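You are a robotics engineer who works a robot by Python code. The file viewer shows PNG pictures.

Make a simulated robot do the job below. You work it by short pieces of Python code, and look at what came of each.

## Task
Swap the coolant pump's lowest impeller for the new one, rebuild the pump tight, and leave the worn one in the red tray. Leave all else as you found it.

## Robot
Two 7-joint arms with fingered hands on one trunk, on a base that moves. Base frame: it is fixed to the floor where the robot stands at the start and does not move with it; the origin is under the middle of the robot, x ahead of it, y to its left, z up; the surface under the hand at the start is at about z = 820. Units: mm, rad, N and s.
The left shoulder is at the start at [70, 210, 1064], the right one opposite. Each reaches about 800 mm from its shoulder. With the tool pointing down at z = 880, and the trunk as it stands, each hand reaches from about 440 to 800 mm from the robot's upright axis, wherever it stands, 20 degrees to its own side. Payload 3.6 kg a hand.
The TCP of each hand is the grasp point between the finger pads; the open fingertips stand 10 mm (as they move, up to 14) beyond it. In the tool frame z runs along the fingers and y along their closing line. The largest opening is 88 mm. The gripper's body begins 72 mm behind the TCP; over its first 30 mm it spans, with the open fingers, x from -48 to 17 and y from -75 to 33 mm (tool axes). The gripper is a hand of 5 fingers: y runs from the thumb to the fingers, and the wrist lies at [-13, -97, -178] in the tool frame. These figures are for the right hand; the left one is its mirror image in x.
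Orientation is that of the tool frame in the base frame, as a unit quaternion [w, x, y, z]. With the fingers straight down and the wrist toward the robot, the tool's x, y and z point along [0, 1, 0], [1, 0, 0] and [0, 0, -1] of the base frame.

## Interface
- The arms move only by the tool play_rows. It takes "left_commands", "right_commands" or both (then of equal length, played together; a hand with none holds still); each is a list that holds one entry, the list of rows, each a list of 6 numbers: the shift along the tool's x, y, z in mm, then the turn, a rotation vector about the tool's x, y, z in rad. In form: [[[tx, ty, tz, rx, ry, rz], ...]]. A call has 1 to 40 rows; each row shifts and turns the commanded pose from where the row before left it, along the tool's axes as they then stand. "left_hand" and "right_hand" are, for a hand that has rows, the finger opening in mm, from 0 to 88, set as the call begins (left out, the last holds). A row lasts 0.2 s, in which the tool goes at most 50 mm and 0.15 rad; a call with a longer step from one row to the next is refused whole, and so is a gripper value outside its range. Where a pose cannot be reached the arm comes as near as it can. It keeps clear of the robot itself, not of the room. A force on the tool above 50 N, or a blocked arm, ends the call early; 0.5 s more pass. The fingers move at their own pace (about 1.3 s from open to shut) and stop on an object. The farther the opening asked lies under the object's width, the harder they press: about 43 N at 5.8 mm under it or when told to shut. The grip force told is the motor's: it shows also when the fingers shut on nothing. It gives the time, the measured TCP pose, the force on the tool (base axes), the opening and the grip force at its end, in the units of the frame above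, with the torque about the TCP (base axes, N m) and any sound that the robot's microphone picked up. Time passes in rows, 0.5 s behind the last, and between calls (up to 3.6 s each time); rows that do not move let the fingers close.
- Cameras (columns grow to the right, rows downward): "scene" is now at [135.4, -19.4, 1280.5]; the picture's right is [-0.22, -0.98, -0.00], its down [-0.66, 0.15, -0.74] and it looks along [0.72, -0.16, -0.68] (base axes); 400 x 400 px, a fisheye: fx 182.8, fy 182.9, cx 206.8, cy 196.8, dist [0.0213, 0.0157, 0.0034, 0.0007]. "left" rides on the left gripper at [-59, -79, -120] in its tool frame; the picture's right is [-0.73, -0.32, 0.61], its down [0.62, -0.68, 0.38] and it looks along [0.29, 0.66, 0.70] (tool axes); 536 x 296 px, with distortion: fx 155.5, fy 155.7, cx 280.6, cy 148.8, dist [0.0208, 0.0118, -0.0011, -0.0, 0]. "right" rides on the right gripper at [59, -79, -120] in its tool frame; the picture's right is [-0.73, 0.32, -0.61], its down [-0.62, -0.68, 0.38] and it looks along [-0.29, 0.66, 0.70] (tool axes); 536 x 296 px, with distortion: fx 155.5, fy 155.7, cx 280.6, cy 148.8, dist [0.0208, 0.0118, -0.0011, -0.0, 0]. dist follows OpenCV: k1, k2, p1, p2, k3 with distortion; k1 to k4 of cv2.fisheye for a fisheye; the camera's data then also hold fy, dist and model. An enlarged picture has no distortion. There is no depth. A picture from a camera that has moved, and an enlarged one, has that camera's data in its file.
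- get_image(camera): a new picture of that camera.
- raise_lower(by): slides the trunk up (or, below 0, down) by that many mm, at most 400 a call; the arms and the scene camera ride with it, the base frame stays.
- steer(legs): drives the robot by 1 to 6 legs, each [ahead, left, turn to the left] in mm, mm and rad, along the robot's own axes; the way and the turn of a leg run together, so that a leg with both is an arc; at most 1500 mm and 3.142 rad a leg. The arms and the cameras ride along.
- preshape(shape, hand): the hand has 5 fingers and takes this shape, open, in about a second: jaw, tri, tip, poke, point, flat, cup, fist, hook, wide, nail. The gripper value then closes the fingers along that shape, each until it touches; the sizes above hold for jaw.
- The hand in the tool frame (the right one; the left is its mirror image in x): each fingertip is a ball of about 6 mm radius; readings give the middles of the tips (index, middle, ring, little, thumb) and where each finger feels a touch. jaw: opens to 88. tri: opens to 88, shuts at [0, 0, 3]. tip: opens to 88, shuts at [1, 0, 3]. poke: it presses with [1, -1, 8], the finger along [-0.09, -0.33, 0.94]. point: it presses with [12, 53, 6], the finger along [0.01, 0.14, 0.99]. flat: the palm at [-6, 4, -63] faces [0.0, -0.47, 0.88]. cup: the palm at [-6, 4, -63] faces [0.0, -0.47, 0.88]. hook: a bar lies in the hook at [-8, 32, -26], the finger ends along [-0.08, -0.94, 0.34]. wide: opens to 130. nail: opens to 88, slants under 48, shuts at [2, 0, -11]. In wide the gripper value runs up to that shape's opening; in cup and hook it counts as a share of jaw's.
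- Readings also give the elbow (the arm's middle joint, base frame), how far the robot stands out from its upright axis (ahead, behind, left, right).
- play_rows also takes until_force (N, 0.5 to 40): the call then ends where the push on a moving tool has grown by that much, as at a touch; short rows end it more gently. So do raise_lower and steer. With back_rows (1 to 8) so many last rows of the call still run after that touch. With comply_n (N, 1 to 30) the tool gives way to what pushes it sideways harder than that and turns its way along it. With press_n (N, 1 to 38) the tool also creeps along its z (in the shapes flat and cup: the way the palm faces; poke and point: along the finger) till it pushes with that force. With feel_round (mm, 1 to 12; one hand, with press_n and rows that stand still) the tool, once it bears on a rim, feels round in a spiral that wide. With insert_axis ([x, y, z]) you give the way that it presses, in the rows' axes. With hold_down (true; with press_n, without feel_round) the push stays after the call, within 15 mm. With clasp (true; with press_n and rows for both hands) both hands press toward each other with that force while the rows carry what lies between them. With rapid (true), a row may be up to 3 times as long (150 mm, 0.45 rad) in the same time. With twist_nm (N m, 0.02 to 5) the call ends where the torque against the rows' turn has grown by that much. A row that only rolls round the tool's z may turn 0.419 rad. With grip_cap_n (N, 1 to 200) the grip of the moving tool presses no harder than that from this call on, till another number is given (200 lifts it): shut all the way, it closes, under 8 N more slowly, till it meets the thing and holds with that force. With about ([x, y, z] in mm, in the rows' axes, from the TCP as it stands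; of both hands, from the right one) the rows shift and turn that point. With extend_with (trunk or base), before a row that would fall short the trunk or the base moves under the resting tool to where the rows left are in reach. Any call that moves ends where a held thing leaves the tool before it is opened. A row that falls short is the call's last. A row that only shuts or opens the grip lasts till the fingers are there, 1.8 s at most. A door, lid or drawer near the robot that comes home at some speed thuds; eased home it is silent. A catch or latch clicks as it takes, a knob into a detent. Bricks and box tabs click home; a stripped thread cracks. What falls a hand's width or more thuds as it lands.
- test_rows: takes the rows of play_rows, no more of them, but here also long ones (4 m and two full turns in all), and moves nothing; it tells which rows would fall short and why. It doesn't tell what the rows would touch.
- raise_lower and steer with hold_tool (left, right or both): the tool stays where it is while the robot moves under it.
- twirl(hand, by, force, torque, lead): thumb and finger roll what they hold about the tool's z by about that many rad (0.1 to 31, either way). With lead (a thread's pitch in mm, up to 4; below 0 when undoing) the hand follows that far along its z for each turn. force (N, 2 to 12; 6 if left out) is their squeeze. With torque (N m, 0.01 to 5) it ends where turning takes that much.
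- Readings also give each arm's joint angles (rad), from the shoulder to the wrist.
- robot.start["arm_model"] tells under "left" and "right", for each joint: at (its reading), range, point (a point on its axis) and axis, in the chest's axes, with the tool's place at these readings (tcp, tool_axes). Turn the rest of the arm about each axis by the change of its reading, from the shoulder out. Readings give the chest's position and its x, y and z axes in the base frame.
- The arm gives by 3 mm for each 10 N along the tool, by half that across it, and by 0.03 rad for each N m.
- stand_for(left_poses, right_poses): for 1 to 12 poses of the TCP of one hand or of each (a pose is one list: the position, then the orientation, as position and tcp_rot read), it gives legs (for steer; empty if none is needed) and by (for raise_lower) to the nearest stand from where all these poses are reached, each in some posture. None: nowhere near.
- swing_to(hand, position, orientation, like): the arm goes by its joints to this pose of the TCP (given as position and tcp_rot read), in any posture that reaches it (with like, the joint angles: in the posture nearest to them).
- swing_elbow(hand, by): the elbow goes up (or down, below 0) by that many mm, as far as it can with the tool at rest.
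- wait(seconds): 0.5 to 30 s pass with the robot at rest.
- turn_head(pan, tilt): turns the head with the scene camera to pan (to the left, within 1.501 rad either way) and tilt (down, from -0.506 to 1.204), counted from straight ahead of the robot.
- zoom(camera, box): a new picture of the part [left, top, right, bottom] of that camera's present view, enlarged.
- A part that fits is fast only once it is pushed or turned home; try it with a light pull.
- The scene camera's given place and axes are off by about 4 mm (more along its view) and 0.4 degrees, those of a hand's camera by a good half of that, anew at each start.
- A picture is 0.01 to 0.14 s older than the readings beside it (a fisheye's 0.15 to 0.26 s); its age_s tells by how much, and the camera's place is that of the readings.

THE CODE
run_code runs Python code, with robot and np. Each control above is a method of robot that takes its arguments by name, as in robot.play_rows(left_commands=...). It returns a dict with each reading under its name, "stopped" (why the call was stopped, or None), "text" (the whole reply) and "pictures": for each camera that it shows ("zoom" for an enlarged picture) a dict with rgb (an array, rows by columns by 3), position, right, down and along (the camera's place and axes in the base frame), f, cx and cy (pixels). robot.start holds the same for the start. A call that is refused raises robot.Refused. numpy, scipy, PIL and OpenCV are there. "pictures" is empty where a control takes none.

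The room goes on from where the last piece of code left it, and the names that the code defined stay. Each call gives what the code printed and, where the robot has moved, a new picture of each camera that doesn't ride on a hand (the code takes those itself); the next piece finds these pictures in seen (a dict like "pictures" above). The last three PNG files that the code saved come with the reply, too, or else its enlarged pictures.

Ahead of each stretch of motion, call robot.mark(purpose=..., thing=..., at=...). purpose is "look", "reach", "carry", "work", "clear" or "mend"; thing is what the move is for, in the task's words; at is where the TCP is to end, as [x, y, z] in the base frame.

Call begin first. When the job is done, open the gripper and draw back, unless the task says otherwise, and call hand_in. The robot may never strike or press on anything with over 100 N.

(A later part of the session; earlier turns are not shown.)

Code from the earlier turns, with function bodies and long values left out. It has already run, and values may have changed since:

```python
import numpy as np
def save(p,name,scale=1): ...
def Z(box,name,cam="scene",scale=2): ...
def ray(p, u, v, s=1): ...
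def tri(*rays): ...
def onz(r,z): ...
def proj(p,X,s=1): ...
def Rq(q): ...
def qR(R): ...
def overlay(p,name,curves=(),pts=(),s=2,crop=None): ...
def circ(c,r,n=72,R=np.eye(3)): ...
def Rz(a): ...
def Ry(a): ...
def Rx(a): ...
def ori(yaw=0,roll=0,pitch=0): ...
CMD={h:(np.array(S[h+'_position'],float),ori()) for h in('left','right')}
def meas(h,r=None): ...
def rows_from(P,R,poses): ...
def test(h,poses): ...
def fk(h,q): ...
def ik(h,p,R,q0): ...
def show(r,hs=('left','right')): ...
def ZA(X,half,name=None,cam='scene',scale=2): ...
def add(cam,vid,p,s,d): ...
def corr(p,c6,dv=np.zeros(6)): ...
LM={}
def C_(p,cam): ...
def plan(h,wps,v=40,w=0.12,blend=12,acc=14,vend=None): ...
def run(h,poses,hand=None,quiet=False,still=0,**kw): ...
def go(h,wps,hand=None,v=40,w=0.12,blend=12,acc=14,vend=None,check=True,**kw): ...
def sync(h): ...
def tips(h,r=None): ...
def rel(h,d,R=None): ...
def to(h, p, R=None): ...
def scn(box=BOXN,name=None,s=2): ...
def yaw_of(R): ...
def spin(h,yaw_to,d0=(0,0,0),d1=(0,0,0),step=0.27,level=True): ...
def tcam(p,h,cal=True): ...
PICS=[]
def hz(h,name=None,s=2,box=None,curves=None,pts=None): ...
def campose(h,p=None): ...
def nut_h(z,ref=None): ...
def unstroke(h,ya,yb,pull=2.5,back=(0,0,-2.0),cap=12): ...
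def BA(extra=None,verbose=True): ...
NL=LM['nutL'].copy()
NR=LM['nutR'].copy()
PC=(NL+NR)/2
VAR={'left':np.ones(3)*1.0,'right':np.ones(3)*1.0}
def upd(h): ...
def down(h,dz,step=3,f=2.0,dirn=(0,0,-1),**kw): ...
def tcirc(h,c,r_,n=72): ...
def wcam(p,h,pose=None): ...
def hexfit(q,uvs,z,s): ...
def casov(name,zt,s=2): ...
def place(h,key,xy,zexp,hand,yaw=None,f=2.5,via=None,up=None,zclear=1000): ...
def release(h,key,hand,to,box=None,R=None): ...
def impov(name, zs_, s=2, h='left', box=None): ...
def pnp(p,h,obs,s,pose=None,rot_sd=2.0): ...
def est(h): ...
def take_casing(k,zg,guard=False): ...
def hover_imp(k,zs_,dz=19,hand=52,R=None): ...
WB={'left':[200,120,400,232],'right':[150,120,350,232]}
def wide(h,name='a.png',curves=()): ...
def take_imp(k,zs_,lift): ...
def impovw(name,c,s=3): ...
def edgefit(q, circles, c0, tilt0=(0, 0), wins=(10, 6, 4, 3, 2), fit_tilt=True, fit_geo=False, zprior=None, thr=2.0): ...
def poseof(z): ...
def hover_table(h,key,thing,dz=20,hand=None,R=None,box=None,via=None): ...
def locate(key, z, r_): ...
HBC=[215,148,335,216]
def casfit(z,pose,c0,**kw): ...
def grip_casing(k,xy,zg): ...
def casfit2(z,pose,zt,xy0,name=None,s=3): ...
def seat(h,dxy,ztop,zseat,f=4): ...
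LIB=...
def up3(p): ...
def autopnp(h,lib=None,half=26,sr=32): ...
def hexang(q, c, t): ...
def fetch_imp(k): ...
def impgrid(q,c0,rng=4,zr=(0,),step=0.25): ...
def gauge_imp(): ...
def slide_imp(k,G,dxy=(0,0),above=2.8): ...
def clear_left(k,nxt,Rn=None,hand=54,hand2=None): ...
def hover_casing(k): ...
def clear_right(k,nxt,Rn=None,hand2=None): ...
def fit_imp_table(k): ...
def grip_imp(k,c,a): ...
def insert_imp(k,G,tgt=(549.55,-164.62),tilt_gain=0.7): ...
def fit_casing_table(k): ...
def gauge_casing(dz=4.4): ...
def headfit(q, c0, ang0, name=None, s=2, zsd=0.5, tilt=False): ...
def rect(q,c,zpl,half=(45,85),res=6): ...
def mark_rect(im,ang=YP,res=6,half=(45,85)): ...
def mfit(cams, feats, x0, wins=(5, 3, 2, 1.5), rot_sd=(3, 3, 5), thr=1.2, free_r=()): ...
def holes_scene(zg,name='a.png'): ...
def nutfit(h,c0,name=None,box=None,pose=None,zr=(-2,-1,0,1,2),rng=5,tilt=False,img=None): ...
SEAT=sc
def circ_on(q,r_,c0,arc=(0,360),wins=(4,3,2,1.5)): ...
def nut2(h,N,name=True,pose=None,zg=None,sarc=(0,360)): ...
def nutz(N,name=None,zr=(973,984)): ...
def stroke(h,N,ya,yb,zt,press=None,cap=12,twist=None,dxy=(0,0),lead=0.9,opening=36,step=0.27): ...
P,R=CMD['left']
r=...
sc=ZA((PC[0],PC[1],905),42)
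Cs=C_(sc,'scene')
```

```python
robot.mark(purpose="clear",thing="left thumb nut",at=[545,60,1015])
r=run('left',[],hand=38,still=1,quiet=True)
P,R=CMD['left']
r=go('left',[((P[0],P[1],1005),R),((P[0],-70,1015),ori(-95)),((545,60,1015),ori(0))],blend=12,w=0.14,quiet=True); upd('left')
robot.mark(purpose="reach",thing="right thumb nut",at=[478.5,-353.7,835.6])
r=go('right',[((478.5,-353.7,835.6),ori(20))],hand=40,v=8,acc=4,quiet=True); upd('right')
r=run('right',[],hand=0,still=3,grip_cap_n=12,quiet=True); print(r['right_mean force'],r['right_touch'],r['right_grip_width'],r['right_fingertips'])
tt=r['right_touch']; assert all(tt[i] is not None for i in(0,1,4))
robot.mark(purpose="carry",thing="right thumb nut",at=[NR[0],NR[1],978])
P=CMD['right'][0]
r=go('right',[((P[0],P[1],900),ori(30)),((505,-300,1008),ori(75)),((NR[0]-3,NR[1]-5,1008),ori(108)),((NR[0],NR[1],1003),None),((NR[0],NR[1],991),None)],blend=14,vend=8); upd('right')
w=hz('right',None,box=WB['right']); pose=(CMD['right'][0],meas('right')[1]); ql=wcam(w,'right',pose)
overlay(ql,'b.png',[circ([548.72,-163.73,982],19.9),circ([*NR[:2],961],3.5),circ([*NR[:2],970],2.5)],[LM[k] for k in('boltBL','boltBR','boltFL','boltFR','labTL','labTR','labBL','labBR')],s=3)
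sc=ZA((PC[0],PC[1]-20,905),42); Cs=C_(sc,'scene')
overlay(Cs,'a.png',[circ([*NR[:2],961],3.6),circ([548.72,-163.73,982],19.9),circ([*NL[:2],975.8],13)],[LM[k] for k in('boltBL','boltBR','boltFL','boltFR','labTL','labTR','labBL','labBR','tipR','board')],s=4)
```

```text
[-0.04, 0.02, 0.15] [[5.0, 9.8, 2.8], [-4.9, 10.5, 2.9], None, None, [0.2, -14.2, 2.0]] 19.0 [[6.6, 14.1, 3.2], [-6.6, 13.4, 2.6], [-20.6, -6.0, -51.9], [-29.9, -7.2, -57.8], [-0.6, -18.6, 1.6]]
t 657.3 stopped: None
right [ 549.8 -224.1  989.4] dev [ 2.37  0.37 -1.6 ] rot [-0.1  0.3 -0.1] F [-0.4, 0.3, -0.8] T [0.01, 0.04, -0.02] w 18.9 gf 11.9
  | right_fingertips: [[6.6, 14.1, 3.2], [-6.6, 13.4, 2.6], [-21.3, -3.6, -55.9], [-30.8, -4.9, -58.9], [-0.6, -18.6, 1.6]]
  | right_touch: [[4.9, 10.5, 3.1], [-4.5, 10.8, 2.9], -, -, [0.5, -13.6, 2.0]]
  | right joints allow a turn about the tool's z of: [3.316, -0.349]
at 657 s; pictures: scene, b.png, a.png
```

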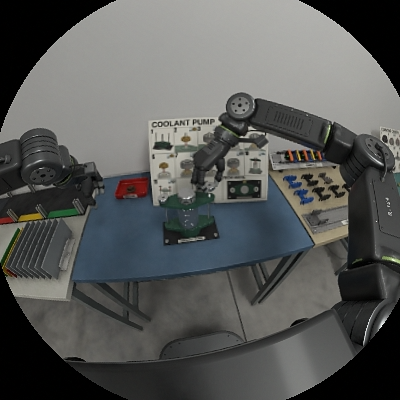

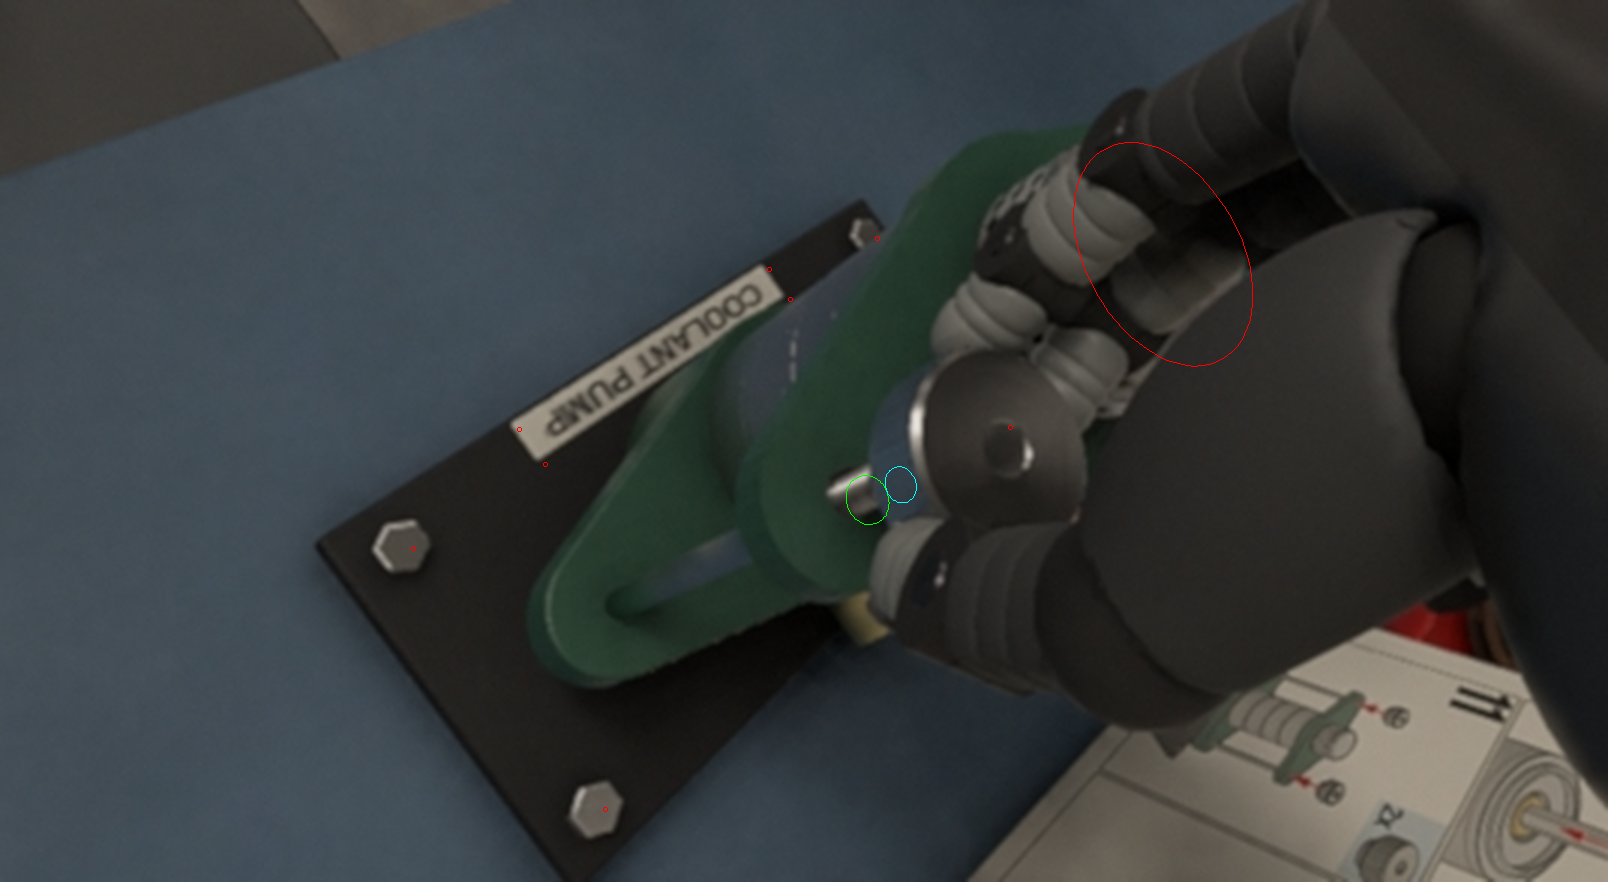

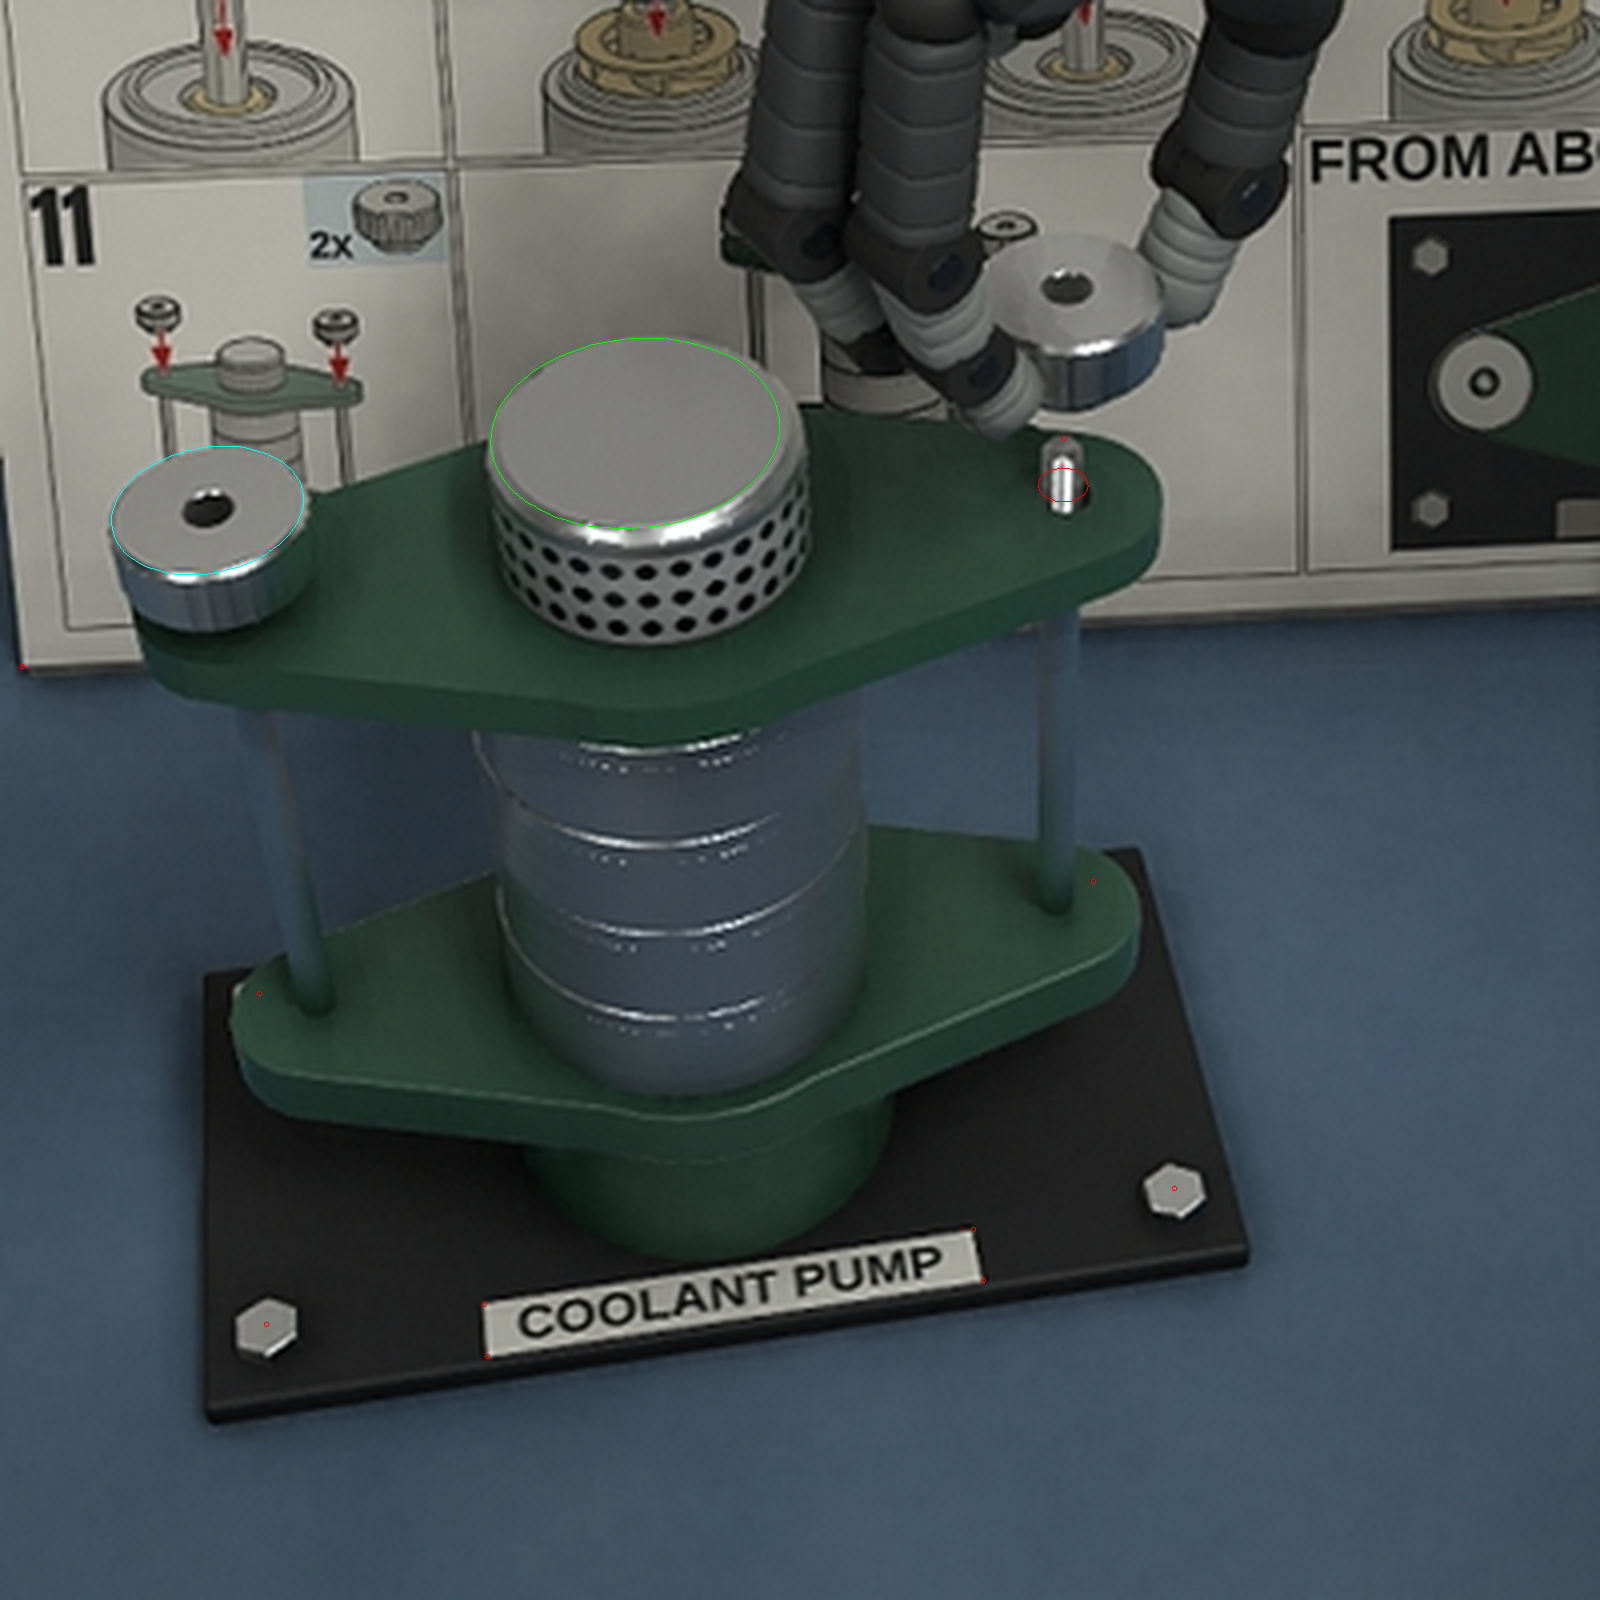

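```python
pp=pnp(w,'right',{'boltFR':(405,548),'boltBR':(598,808),'labBR':(510,424),'labTR':(537,461),'labBL':(763,264),'labTL':(785,296)},3,(CMD['right'][0],meas('right')[1]))
print(CMD['right'][0],est('right'))
ql=wcam(w,'right',pp)
print('tri',tri(ray(Cs,1067,285,4),ray(ql,1009,450,3)))
print('rod base',onz(ray(ql,853,495,3),960.5))
x,bot=nut2('right',NR,pose=pp)
```

```text
pnp [ 549.74 -222.98  989.87] rot [-0.01 -0.08 -1.24] sd [0.37 0.46 0.97] res [-0.87 -1.39 -0.15  0.18  0.76  0.83  0.11  0.03  0.53  0.97 -0.2  -0.37]
[ 548.08 -224.45  991.15] [ 550.08 -224.4   991.44]
tri (array([ 550.11, -225.37,  995.73]), [0.3, 0.3])
rod base [ 546.96 -224.89  960.5 ]
top [ 550.76 -222.05  991.14] tilt [-0.9   1.51] dr [0.64 0.2 ] bottom [ 550.36 -222.29  976.14] off [2.93 2.19] [29, 35, 40, 36]
at 657 s; pictures: a.png, b.png
```

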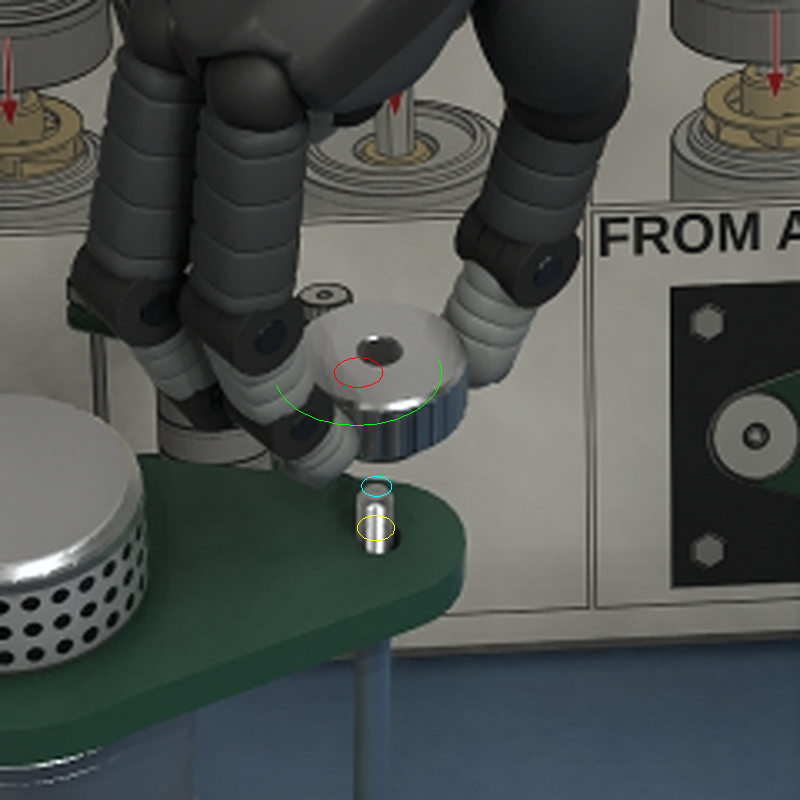

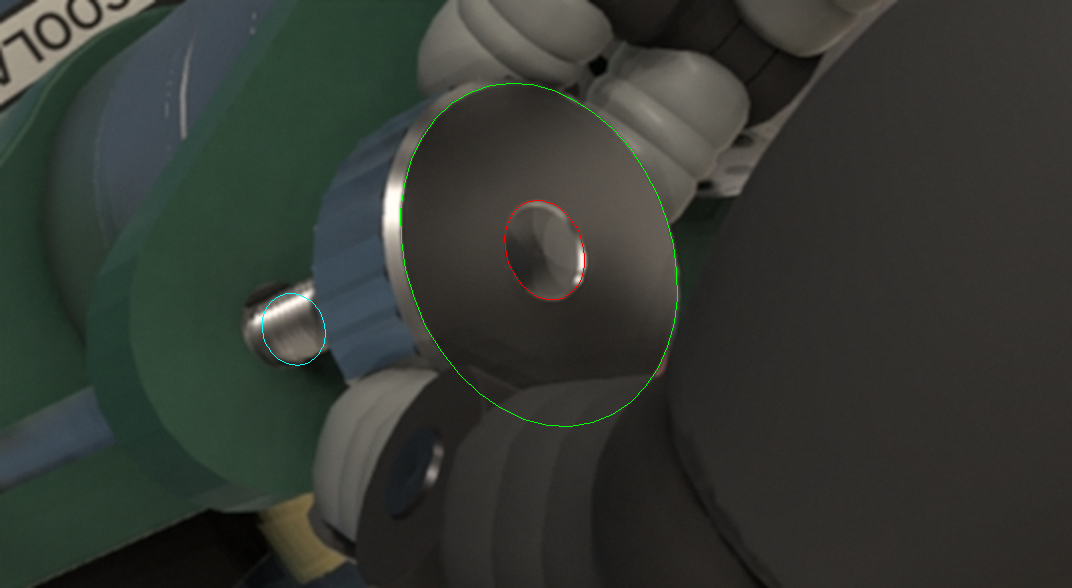

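```python
def planes(*rays):
    A=[];b=[]
    for o,d in rays:
        n=np.array([-d[1],d[0]]); n/=np.linalg.norm(n); A.append(n); b.append(n@o[:2])
    return np.linalg.solve(np.array(A),np.array(b))
hb=PICS[-1][1]; qh=wcam(hb,'right',pp); sc=ZA((NR[0],NR[1],pp[0][2]-2),10); Cs2=C_(sc,'scene')
nut=planes(ray(Cs2,380,350,2),ray(qh,545,250,2)); rod=planes(ray(Cs2,375,500,2),ray(qh,287,328,2)); print(nut,rod,nut-rod)
print(tri(ray(Cs2,380,350,2),ray(qh,545,250,2)))
x,cs,nn=mfit([Cs2,qh],[(0,(0,0,0),3.5,(0,360)),(0,(0,0,0),13,(150,300)),(1,(0,0,0),3.6,(0,360)),(1,(0,0,0),13,(0,360))],np.r_[550.1,-225.4,995.5,0,0,0],wins=(5,3,2),rot_sd=(4,4,1e-3),free_r=[(0,2),(1,3)]); print(x,nn)
overlay(Cs2,'a.png',cs[0]+[np.array([[NR[0],NR[1],z_] for z_ in(940,1000)])],s=2); overlay(qh,'b.png',cs[1]+[np.array([[NR[0],NR[1],z_] for z_ in(900,1000)])],s=2)
```

```text
[ 549.74 -225.19] [ 547.17 -224.17] [ 2.56 -1.01]
(array([ 549.78, -225.36,  995.58]), [0.2, 0.2])
[ 549.75 -225.41  995.4    -1.32    0.75   -0.     -0.03   -0.49] [40, 38, 39, 36]
at 657 s; pictures: a.png, b.png
```

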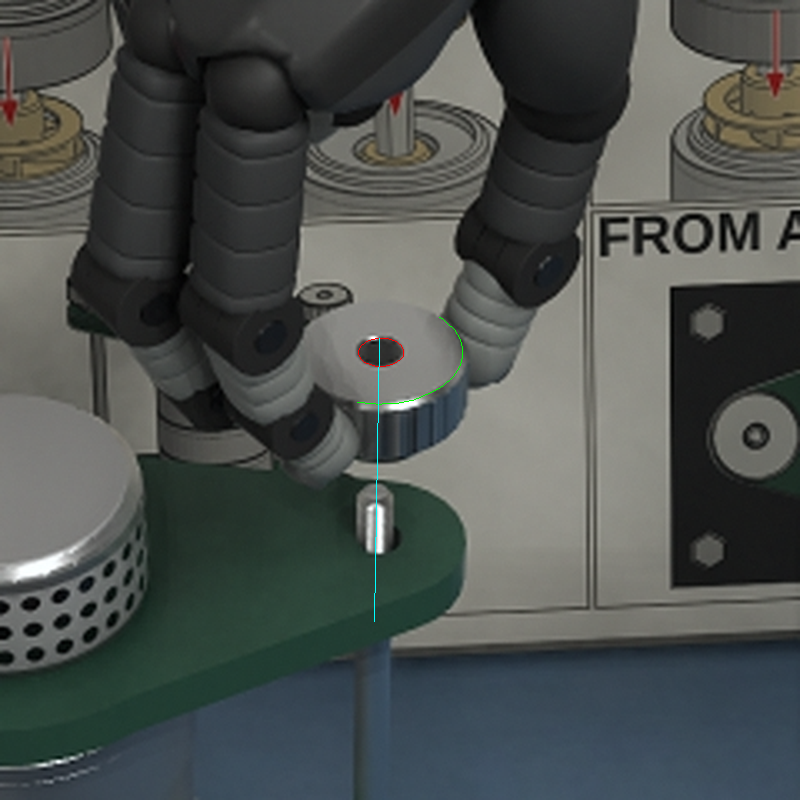

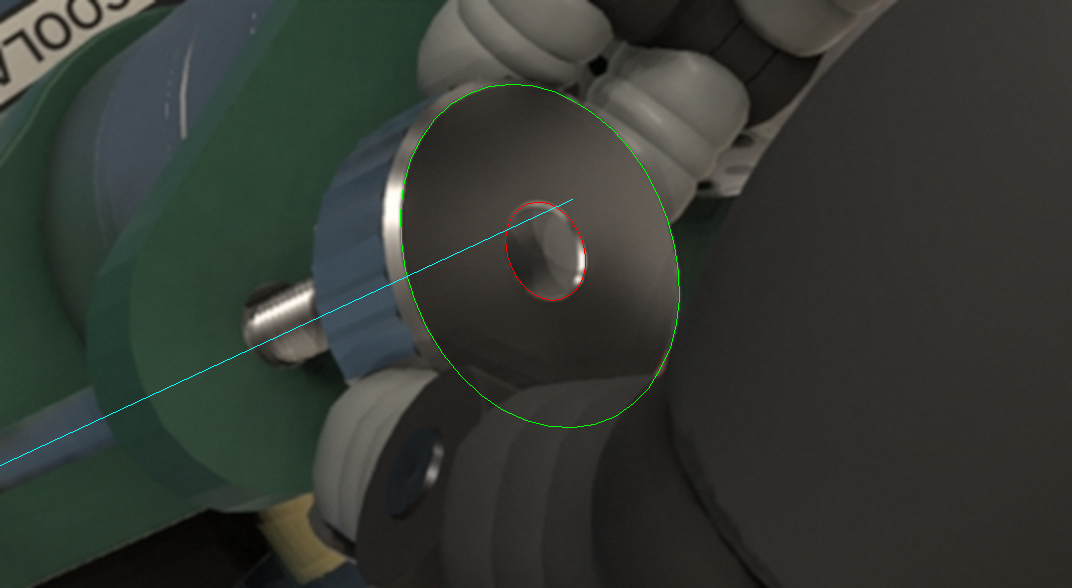

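```python
P,R=CMD['right']; T=P+np.array([-2.2,1.1,0])
r=run('right',[(P+[-0.9,0.45,-1.5],R),(P+[-1.8,0.9,-4],R),(T-[0,0,6],R),(T-[0,0,7],R)],until_force=2.5)
LIB['right108']=(w,{'boltFR':(405,548),'boltBR':(598,808),'labBR':(510,424),'labTR':(537,461),'labBL':(763,264)})
pp2,w2=autopnp('right',LIB['right108'])
hb2=hz('right',None,box=[245,158,307,202]); qh=wcam(hb2,'right',pp2); sc=ZA((NR[0],NR[1],984),10); Cs2=C_(sc,'scene')
c0=x[:3]+pp2[0]-pp[0]
x2,cs,nn=mfit([Cs2,qh],[(0,(0,0,0),3.5,(0,360)),(0,(0,0,0),12.6,(150,300)),(1,(0,0,0),3.6,(0,360)),(1,(0,0,0),12.6,(0,360))],np.r_[c0,0,0,0],wins=(7,5,3,2),rot_sd=(4,4,1e-3),free_r=[(0,2),(1,3)]); print(c0,x2,nn)
overlay(Cs2,'a.png',cs[0]+[np.array([[NR[0],NR[1],z_] for z_ in(940,1000)])],s=2); overlay(qh,'b.png',cs[1]+[np.array([[NR[0],NR[1],z_] for z_ in(900,1000)])],s=2)
```

```text
t 658.5 stopped: None
right [ 546.2 -224.5  981.8] dev [ 0.32 -1.15 -2.35] rot [ 0.1  0.4 -0.2] F [-0.1, 0.5, -1.6] T [-0.02, 0.01, 0.01] w 18.9 gf 11.8
  | right_fingertips: [[6.6, 14.1, 3.2], [-6.6, 13.4, 2.6], [-21.3, -3.6, -55.9], [-30.8, -4.9, -58.9], [-0.6, -18.6, 1.6]]
  | right_touch: [[5.0, 9.6, 3.8], [-4.9, 10.7, 3.0], -, -, [-0.1, -13.6, 2.2]]
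  | right joints allow a turn about the tool's z of: [3.316, -0.349]
{'boltFR': (np.int64(417), np.int64(552)), 'boltBR': (np.int64(615), np.int64(817)), 'labBR': (np.int64(524), np.int64(425)), 'labTR': (np.int64(551), np.int64(463)), 'labBL': (np.int64(779), np.int64(262))}
pnp [ 547.53 -222.43  982.2 ] rot [-0.26 -0.13 -0.97] sd [0.36 0.48 1.06] res [-0.53 -1.47  0.12  0.46  0.41  0.74  0.09 -0.22 -0.04  0.77]
[ 547.54 -224.86  987.73] [ 547.65 -224.38  987.11   -1.54    0.09   -0.      0.01   -0.  ] [40, 39, 40, 35]
at 658 s; pictures: scene, a.png, b.png
```

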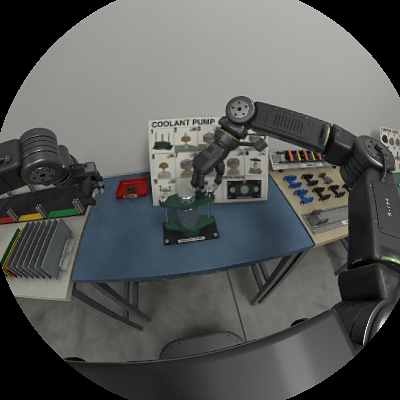

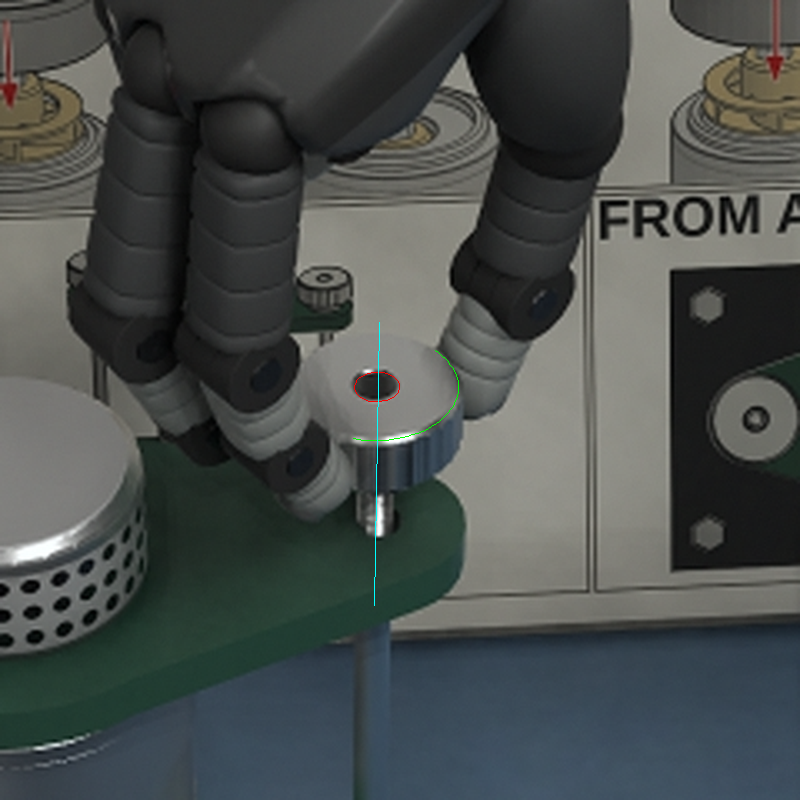

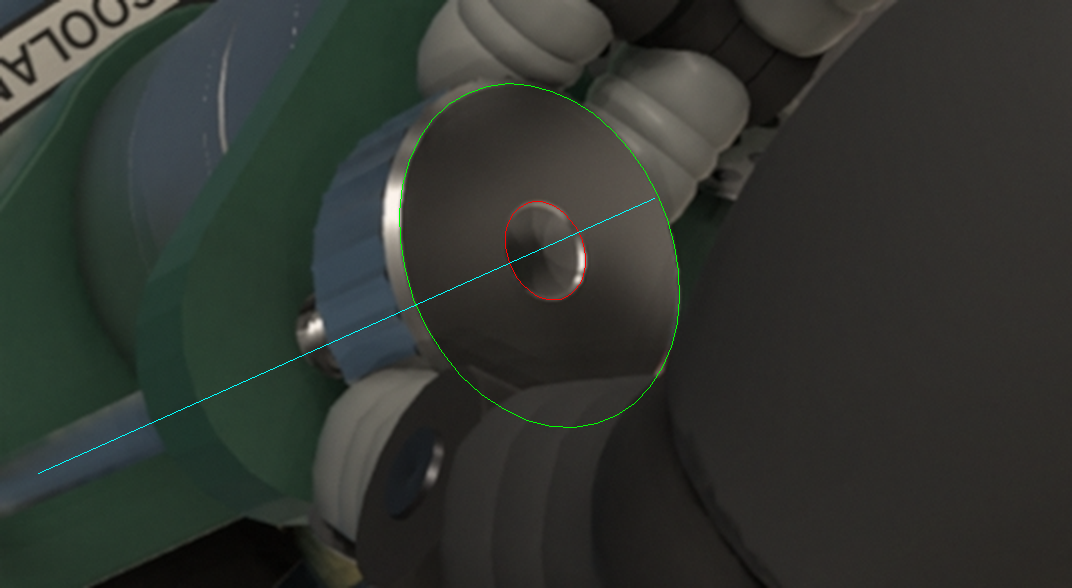

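```python
P,R=CMD['right']; T=P+np.array([-0.2,0.1,0])
zs=list(P[2]-1.3*np.arange(1,10))
r=run('right',[(np.array([T[0],T[1],z_]),R) for z_ in zs],until_force=2.5)
if r['stopped']: CMD['right']=(np.array([T[0],T[1],est('right')[2]]),R); VAR['right'][2]=0.7
print(CMD['right'][0],zs[-1])
def scene_off():
    # image shift (mm at the nuts' range, as dz, dy) of the base landmarks against their prediction
    sc=ZA((515,-165,830),24); Cs=C_(sc,'scene'); img=np.asarray(Cs['rgb'],float).mean(-1); out=[]
    for k in('boltFL','boltFR'):
        u,v=proj(Cs,LM[k]); u0,v0=int(round(u)),int(round(v)); a=img[v0-20:v0+21,u0-20:u0+21]; m=a>(a.min()+0.35*(np.percentile(a,90)-a.min())); ys,xs=np.nonzero(m)
        out.append([xs.mean()-20+u0-u,ys.mean()-20+v0-v])
    return np.round(np.mean(out,0)*360/Cs['f'],2)
print(nutz(NR,'a.png'),nutz(NL),scene_off())
```

```text
t 660.5 stopped: stopped in row 8 (right hand): the force on the tool changed by as much as was asked; the commanded pose now lies on the row's line, as far along as the tool got
right [ 546.7 -223.6  974. ] dev [0. 0. 0.] rot [0. 0. 0.] F [0.7, -0.7, -0.7] T [-0.03, 0.03, -0.06] w 18.4 gf 12.1
  | right_fingertips: [[8.1, 13.2, 2.3], [-9.0, 13.5, 2.5], [-20.6, -2.4, -55.0], [-30.8, -4.9, -58.9], [0.5, -17.2, 2.0]]
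  | right_touch: [[6.4, 10.8, 2.8], [-6.0, 10.2, 2.9], -, -, [-0.3, -14.4, 1.8]]
  | right joints allow a turn about the tool's z of: [3.316, -0.349]
  | stopped in row 8 (right hand): the force on the tool changed by as much as was asked; the commanded pose now lies on the row's line, as far along as the tool got
[ 545.68 -223.25  976.57] 972.4458112973642
Traceback (most recent call last):
  File "code146", line 14, in <module>
    print(nutz(NR,'a.png'),nutz(NL),scene_off())
                                    ~~~~~~~~~^^
  File "code146", line 11, in scene_off
    u,v=proj(Cs,LM[k]); u0,v0=int(round(u)),int(round(v)); a=img[v0-20:v0+21,u0-20:u0+21]; m=a>(a.min()+0.35*(np.percentile(a,90)-a.min())); ys,xs=np.nonzero(m)
                                                                                                ~~~~~^^
ValueError: zero-size array to reduction operation minimum which has no identity
at 660 s; pictures: scene, a.png
```

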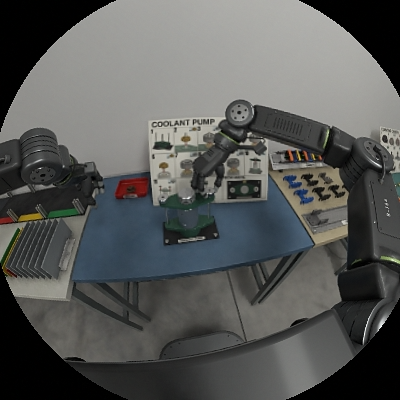

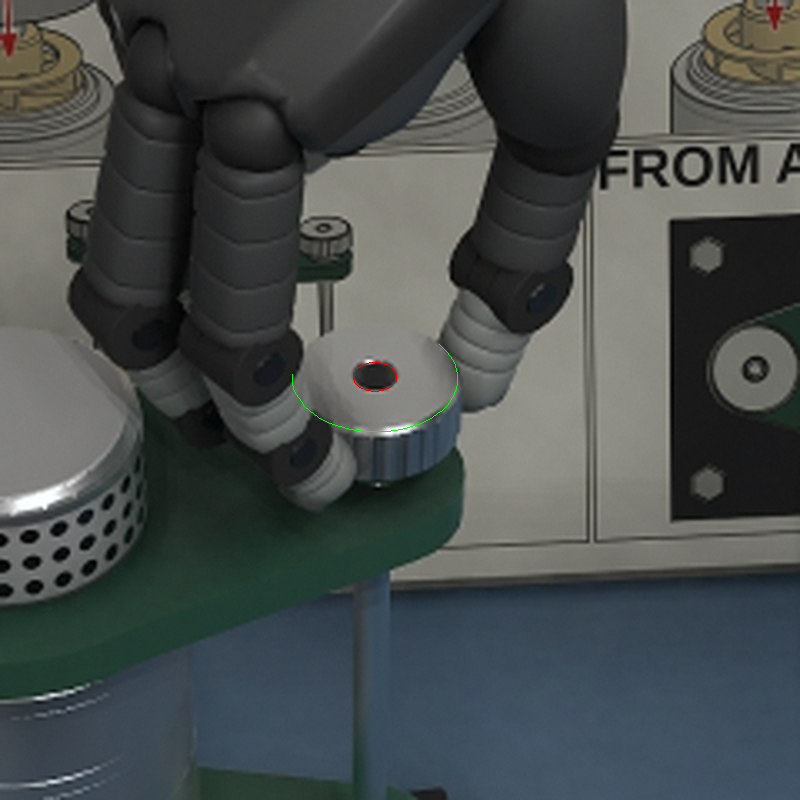

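```python
print('before',nutz(NR),nutz(NL))
robot.mark(purpose="work",thing="right thumb nut",at=[NR[0],NR[1],973.5])
P,R=CMD['right']; N0=P-0.8*R[:,1]
ys=np.r_[108-np.cumsum([5]+[8.15]*20+[5])]
poses=[(N0+0.8*ori(y)[:,1],ori(y)) for y in ys]; print(ys[-1],test('right',poses)[:60])
r=run('right',poses,hand=0,still=2,press_n=3,grip_cap_n=12)
Pm=est('right'); print(Pm); CMD['right']=(np.array([poses[-1][0][0],poses[-1][0][1],Pm[2]-0.5]),poses[-1][1]); VAR['right'][2]=0.7
print('after',nutz(NR,'a.png'),nutz(NL),CMD['right'][0]); hz('right','b.png',box=HBC)
```

```text
before (979.2, 0.3, 14.0) (975.7, -0.2, 14.0)
-65.00000000000006 every row is in reach
right fingertips at the last pose, as 
t 665.9 stopped: None
right [ 547.7 -225.5  973.4] dev [0. 0. 0.] rot [0. 0. 0.] F [0.0, -2.8, 2.5] T [-0.04, -0.01, -0.03] w 17.6 gf 11.8
  | right_mean force: [1.03, -2.69, 2.61]
  | right_fingertips: [[8.0, 14.3, 3.5], [-8.0, 15.4, 3.9], [-20.6, -2.4, -55.0], [-30.8, -4.9, -58.9], [1.1, -17.1, 1.7]]
  | right_touch: [[6.6, 11.9, 3.0], [-5.8, 12.4, 4.7], -, -, [0.6, -13.2, 1.3]]
  | right joints allow a turn about the tool's z of: [0.349, -3.491]
[ 548.11 -225.56  975.76]
after (978.95, 0.1, 14.0) (975.75, -0.3, 14.0) [ 546.27 -224.74  975.26]
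at 666 s; pictures: scene, a.png, b.png
```

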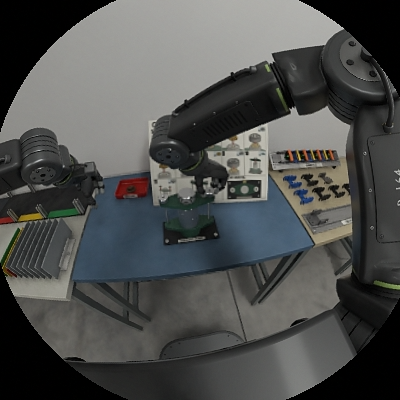

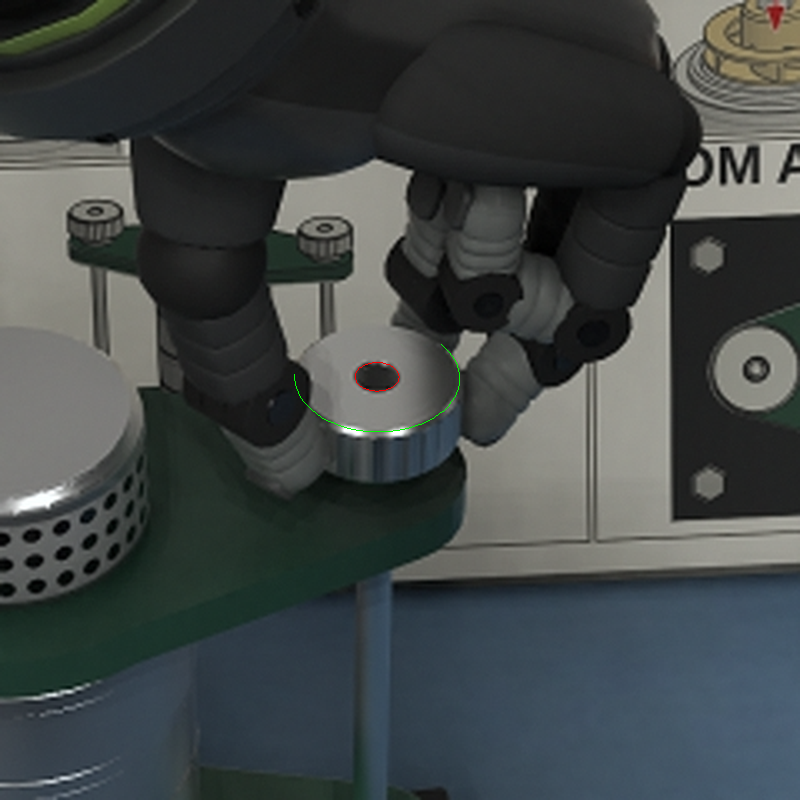

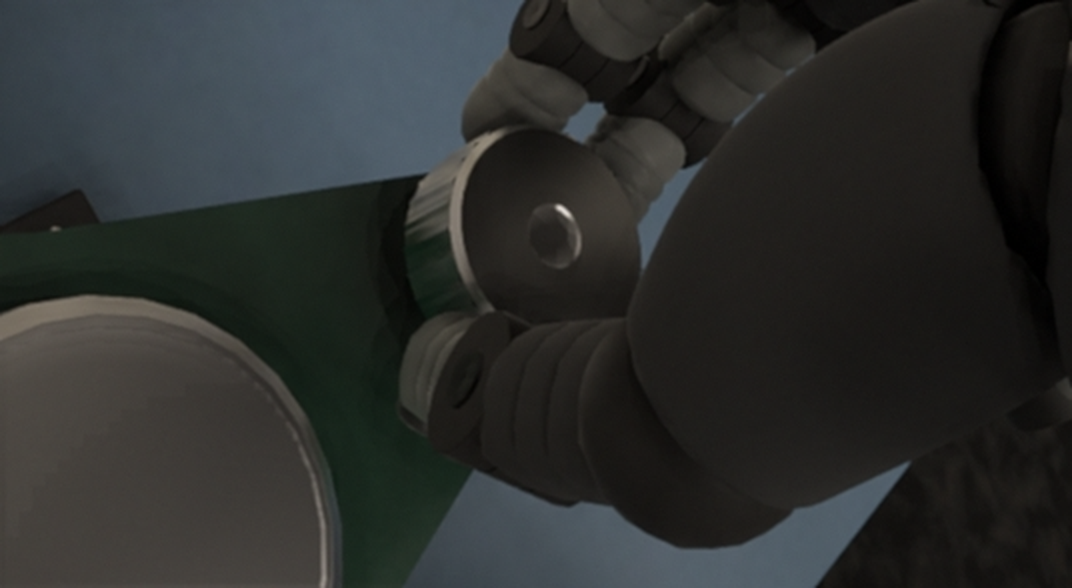

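```python
r=stroke('right',NR,108,-65,977.0,press=3,dxy=(-0.15,0.35),opening=34)
print(nutz(NL),CMD['right'][0])
```

```text
t 673.6 e0 [ 546.91 -225.88  975.51] e1 [ 547.25 -225.17  974.12] F0 [1.0, -1.1, 0.6] F1 [1.87, -3.22, 2.79] T [-0.02, -0.05, 0.04] tips [ 7.3 -6.7 -0.3] [ 8.4 -6.9  1. ] gf 11.9 nutz (978.6, 0.1, 14.0) None
(975.6, -0.2, 14.0) [ 546.12 -224.39  974.12]
at 674 s; pictures: scene, a.png
```

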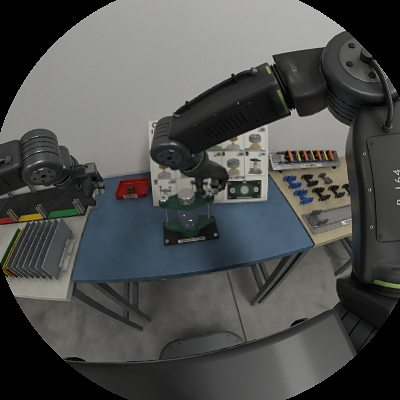

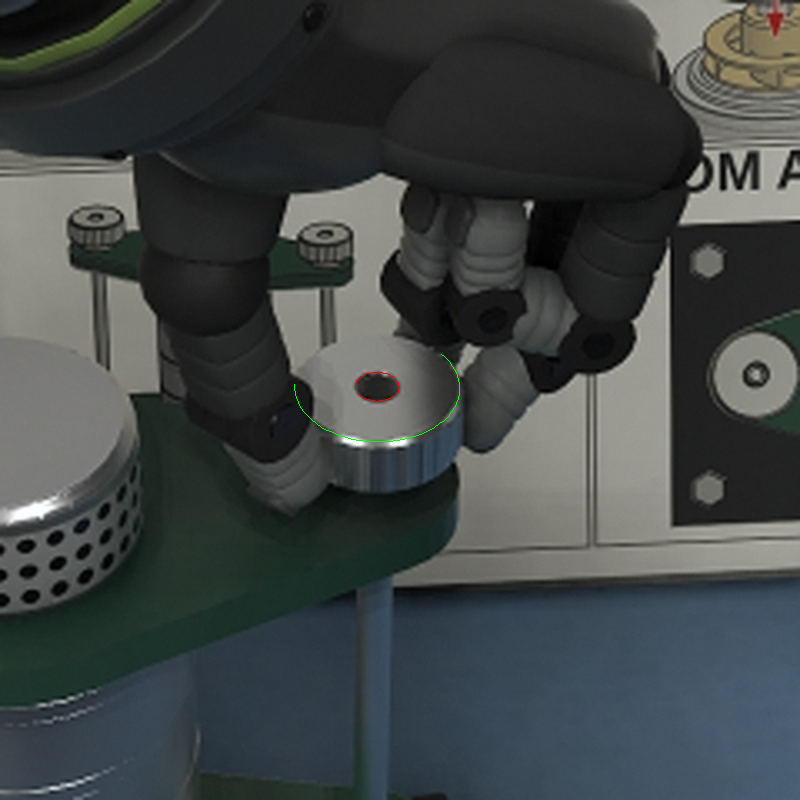

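```python
P,R=CMD['right']; CMD['right']=(np.array([P[0],P[1],973.8]),R)
r=stroke('right',NR,108,-65,977.3,dxy=(0.3,-0.5),lead=0.5,twist=0.12,opening=33); print(nutz(NL))
for i in range(2):
    if r['stopped']: break
    r=stroke('right',NR,108,-65,CMD['right'][0][2]+0.1,lead=0.5,twist=0.12,opening=33); print(nutz(NL))
print(CMD['right'][0])
```

```text
t 681.4 e0 [ 547.07 -225.54  976.67] e1 [ 547.39 -225.22  976.01] F0 [-0.3, 0.5, -0.5] F1 [0.2, -0.81, -0.25] T [0.0, 0.02, 0.05] tips [ 7.3 -6.6 -0.6] [ 7.3 -6.6 -0.6] gf 11.5 nutz (978.65, 0.5, 14.0) None
(976.4, 0.1, 14.0)
t 689.3 e0 [ 546.39 -225.29  976.96] e1 [ 547.91 -226.02  975.61] F0 [-0.1, 1.1, 0.1] F1 [1.34, -1.7, -0.15] T [0.01, -0.01, -0.02] tips [ 7.6 -7.8 -0.2] [ 6.9 -8.  -0.2] gf 12.4 nutz (977.55, 0.6, 14.0) None
(975.85, -0.2, 14.0)
t 697.7 e0 [ 547.55 -225.84  977.56] e1 [ 546.24 -225.18  975.58] F0 [2.5, -0.1, 1.8] F1 [-0.67, -1.99, 1.22] T [-0.03, -0.01, -0.03] tips [ 6.4 -8.1 -1.4] [ 8.  -8.1 -0.6] gf 11.3 nutz (977.5, 0.1, 14.0) None
(975.9, -0.2, 14.0)
[ 546.42 -224.89  976.  ]
at 698 s; pictures: scene, a.png
```

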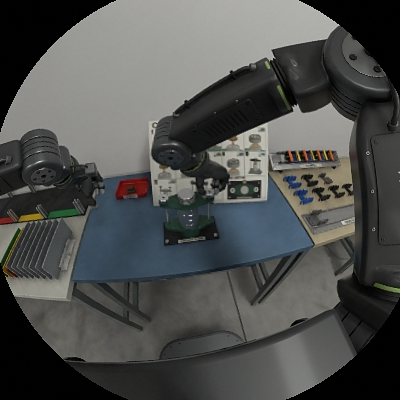

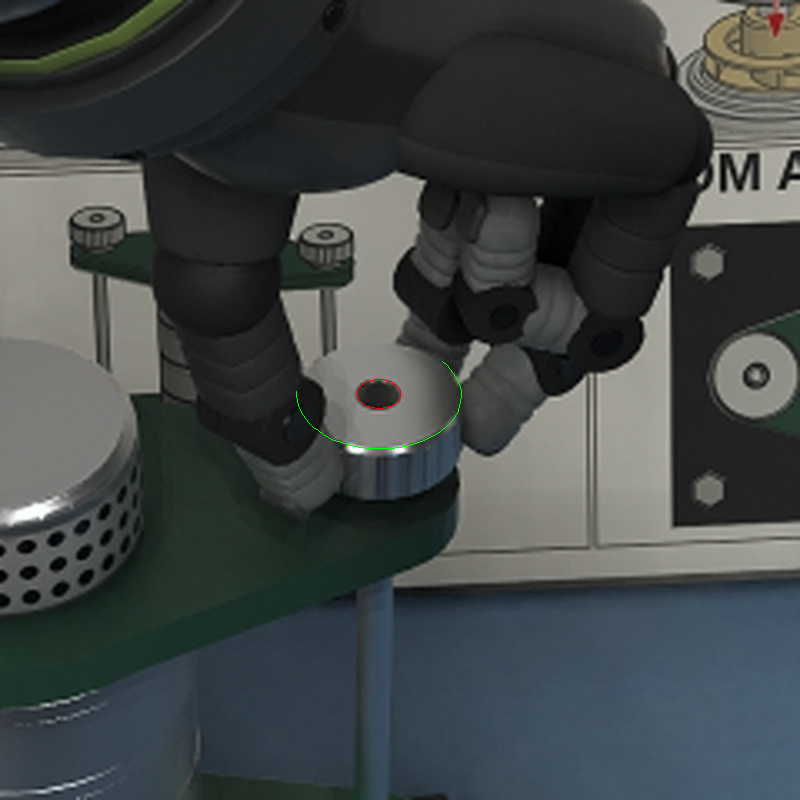

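```python
print(yaw_of(meas('right')[1]))
for i in range(4):
    r=stroke('right',NR,108,-65,CMD['right'][0][2]+0.1,dxy=(0,-0.2) if i==0 else (0,0),lead=0.5,twist=0.1,opening=33)
    a,b=nutz(NR),nutz(NL); print(b,round(a[0]-b[0],2),yaw_of(meas('right')[1]))
    if r['stopped'] or abs(r['right_torque'][2])>0.08 or a[0]-b[0]<0.2: break
print(CMD['right'][0])
```

```text
-65.17873051946893
t 705.7 e0 [ 546.43 -226.65  975.3 ] e1 [ 547.33 -225.32  974.84] F0 [0.5, 0.5, 0.1] F1 [0.69, 1.34, 0.16] T [0.03, -0.01, 0.02] tips [ 7.8 -8.4  0.2] [ 6.7 -5.8  0.2] gf 12.1 nutz (976.7, -0.1, 14.0) None
(975.8, -0.3, 14.0) 0.8 -64.93005713038754
t 713.5 e0 [ 546.14 -226.78  973.97] e1 [ 547.29 -224.33  974.16] F0 [0.0, -0.7, 0.6] F1 [3.23, 1.23, 0.48] T [0.05, 0.01, 0.0] tips [ 7.5 -7.8  0. ] [ 7.7 -7.4  0. ] gf 11.3 nutz (976.3, 0.4, 14.0) None
(975.65, 0.0, 14.0) 0.65 -65.40219425396273
t 721.2 e0 [ 545.7  -225.67  974.91] e1 [ 549.1  -225.88  974.82] F0 [-0.7, -0.7, 0.2] F1 [5.04, 1.84, 0.13] T [-0.01, -0.02, 0.03] tips [ 8.3 -8.1 -0.2] [ 8.3 -6.7 -0.2] gf 11.7 nutz (976.1, 0.1, 14.0) None
(975.85, -0.2, 14.0) 0.25 -65.29037011140328
t 729.6 e0 [ 546.82 -226.56  973.28] e1 [ 546.28 -225.37  973.43] F0 [0.2, 0.5, 0.1] F1 [1.36, 1.4, -0.17] T [-0.02, -0.05, 0.02] tips [ 7.3 -6.7 -0.1] [ 8.4 -8.6 -0.1] gf 12.1 nutz (975.3, 0.3, 14.0) None
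(975.5, 0.0, 14.0) -0.2 -65.17854669930443
[ 546.42 -225.09  974.4 ]
at 730 s; pictures: scene, a.png
```

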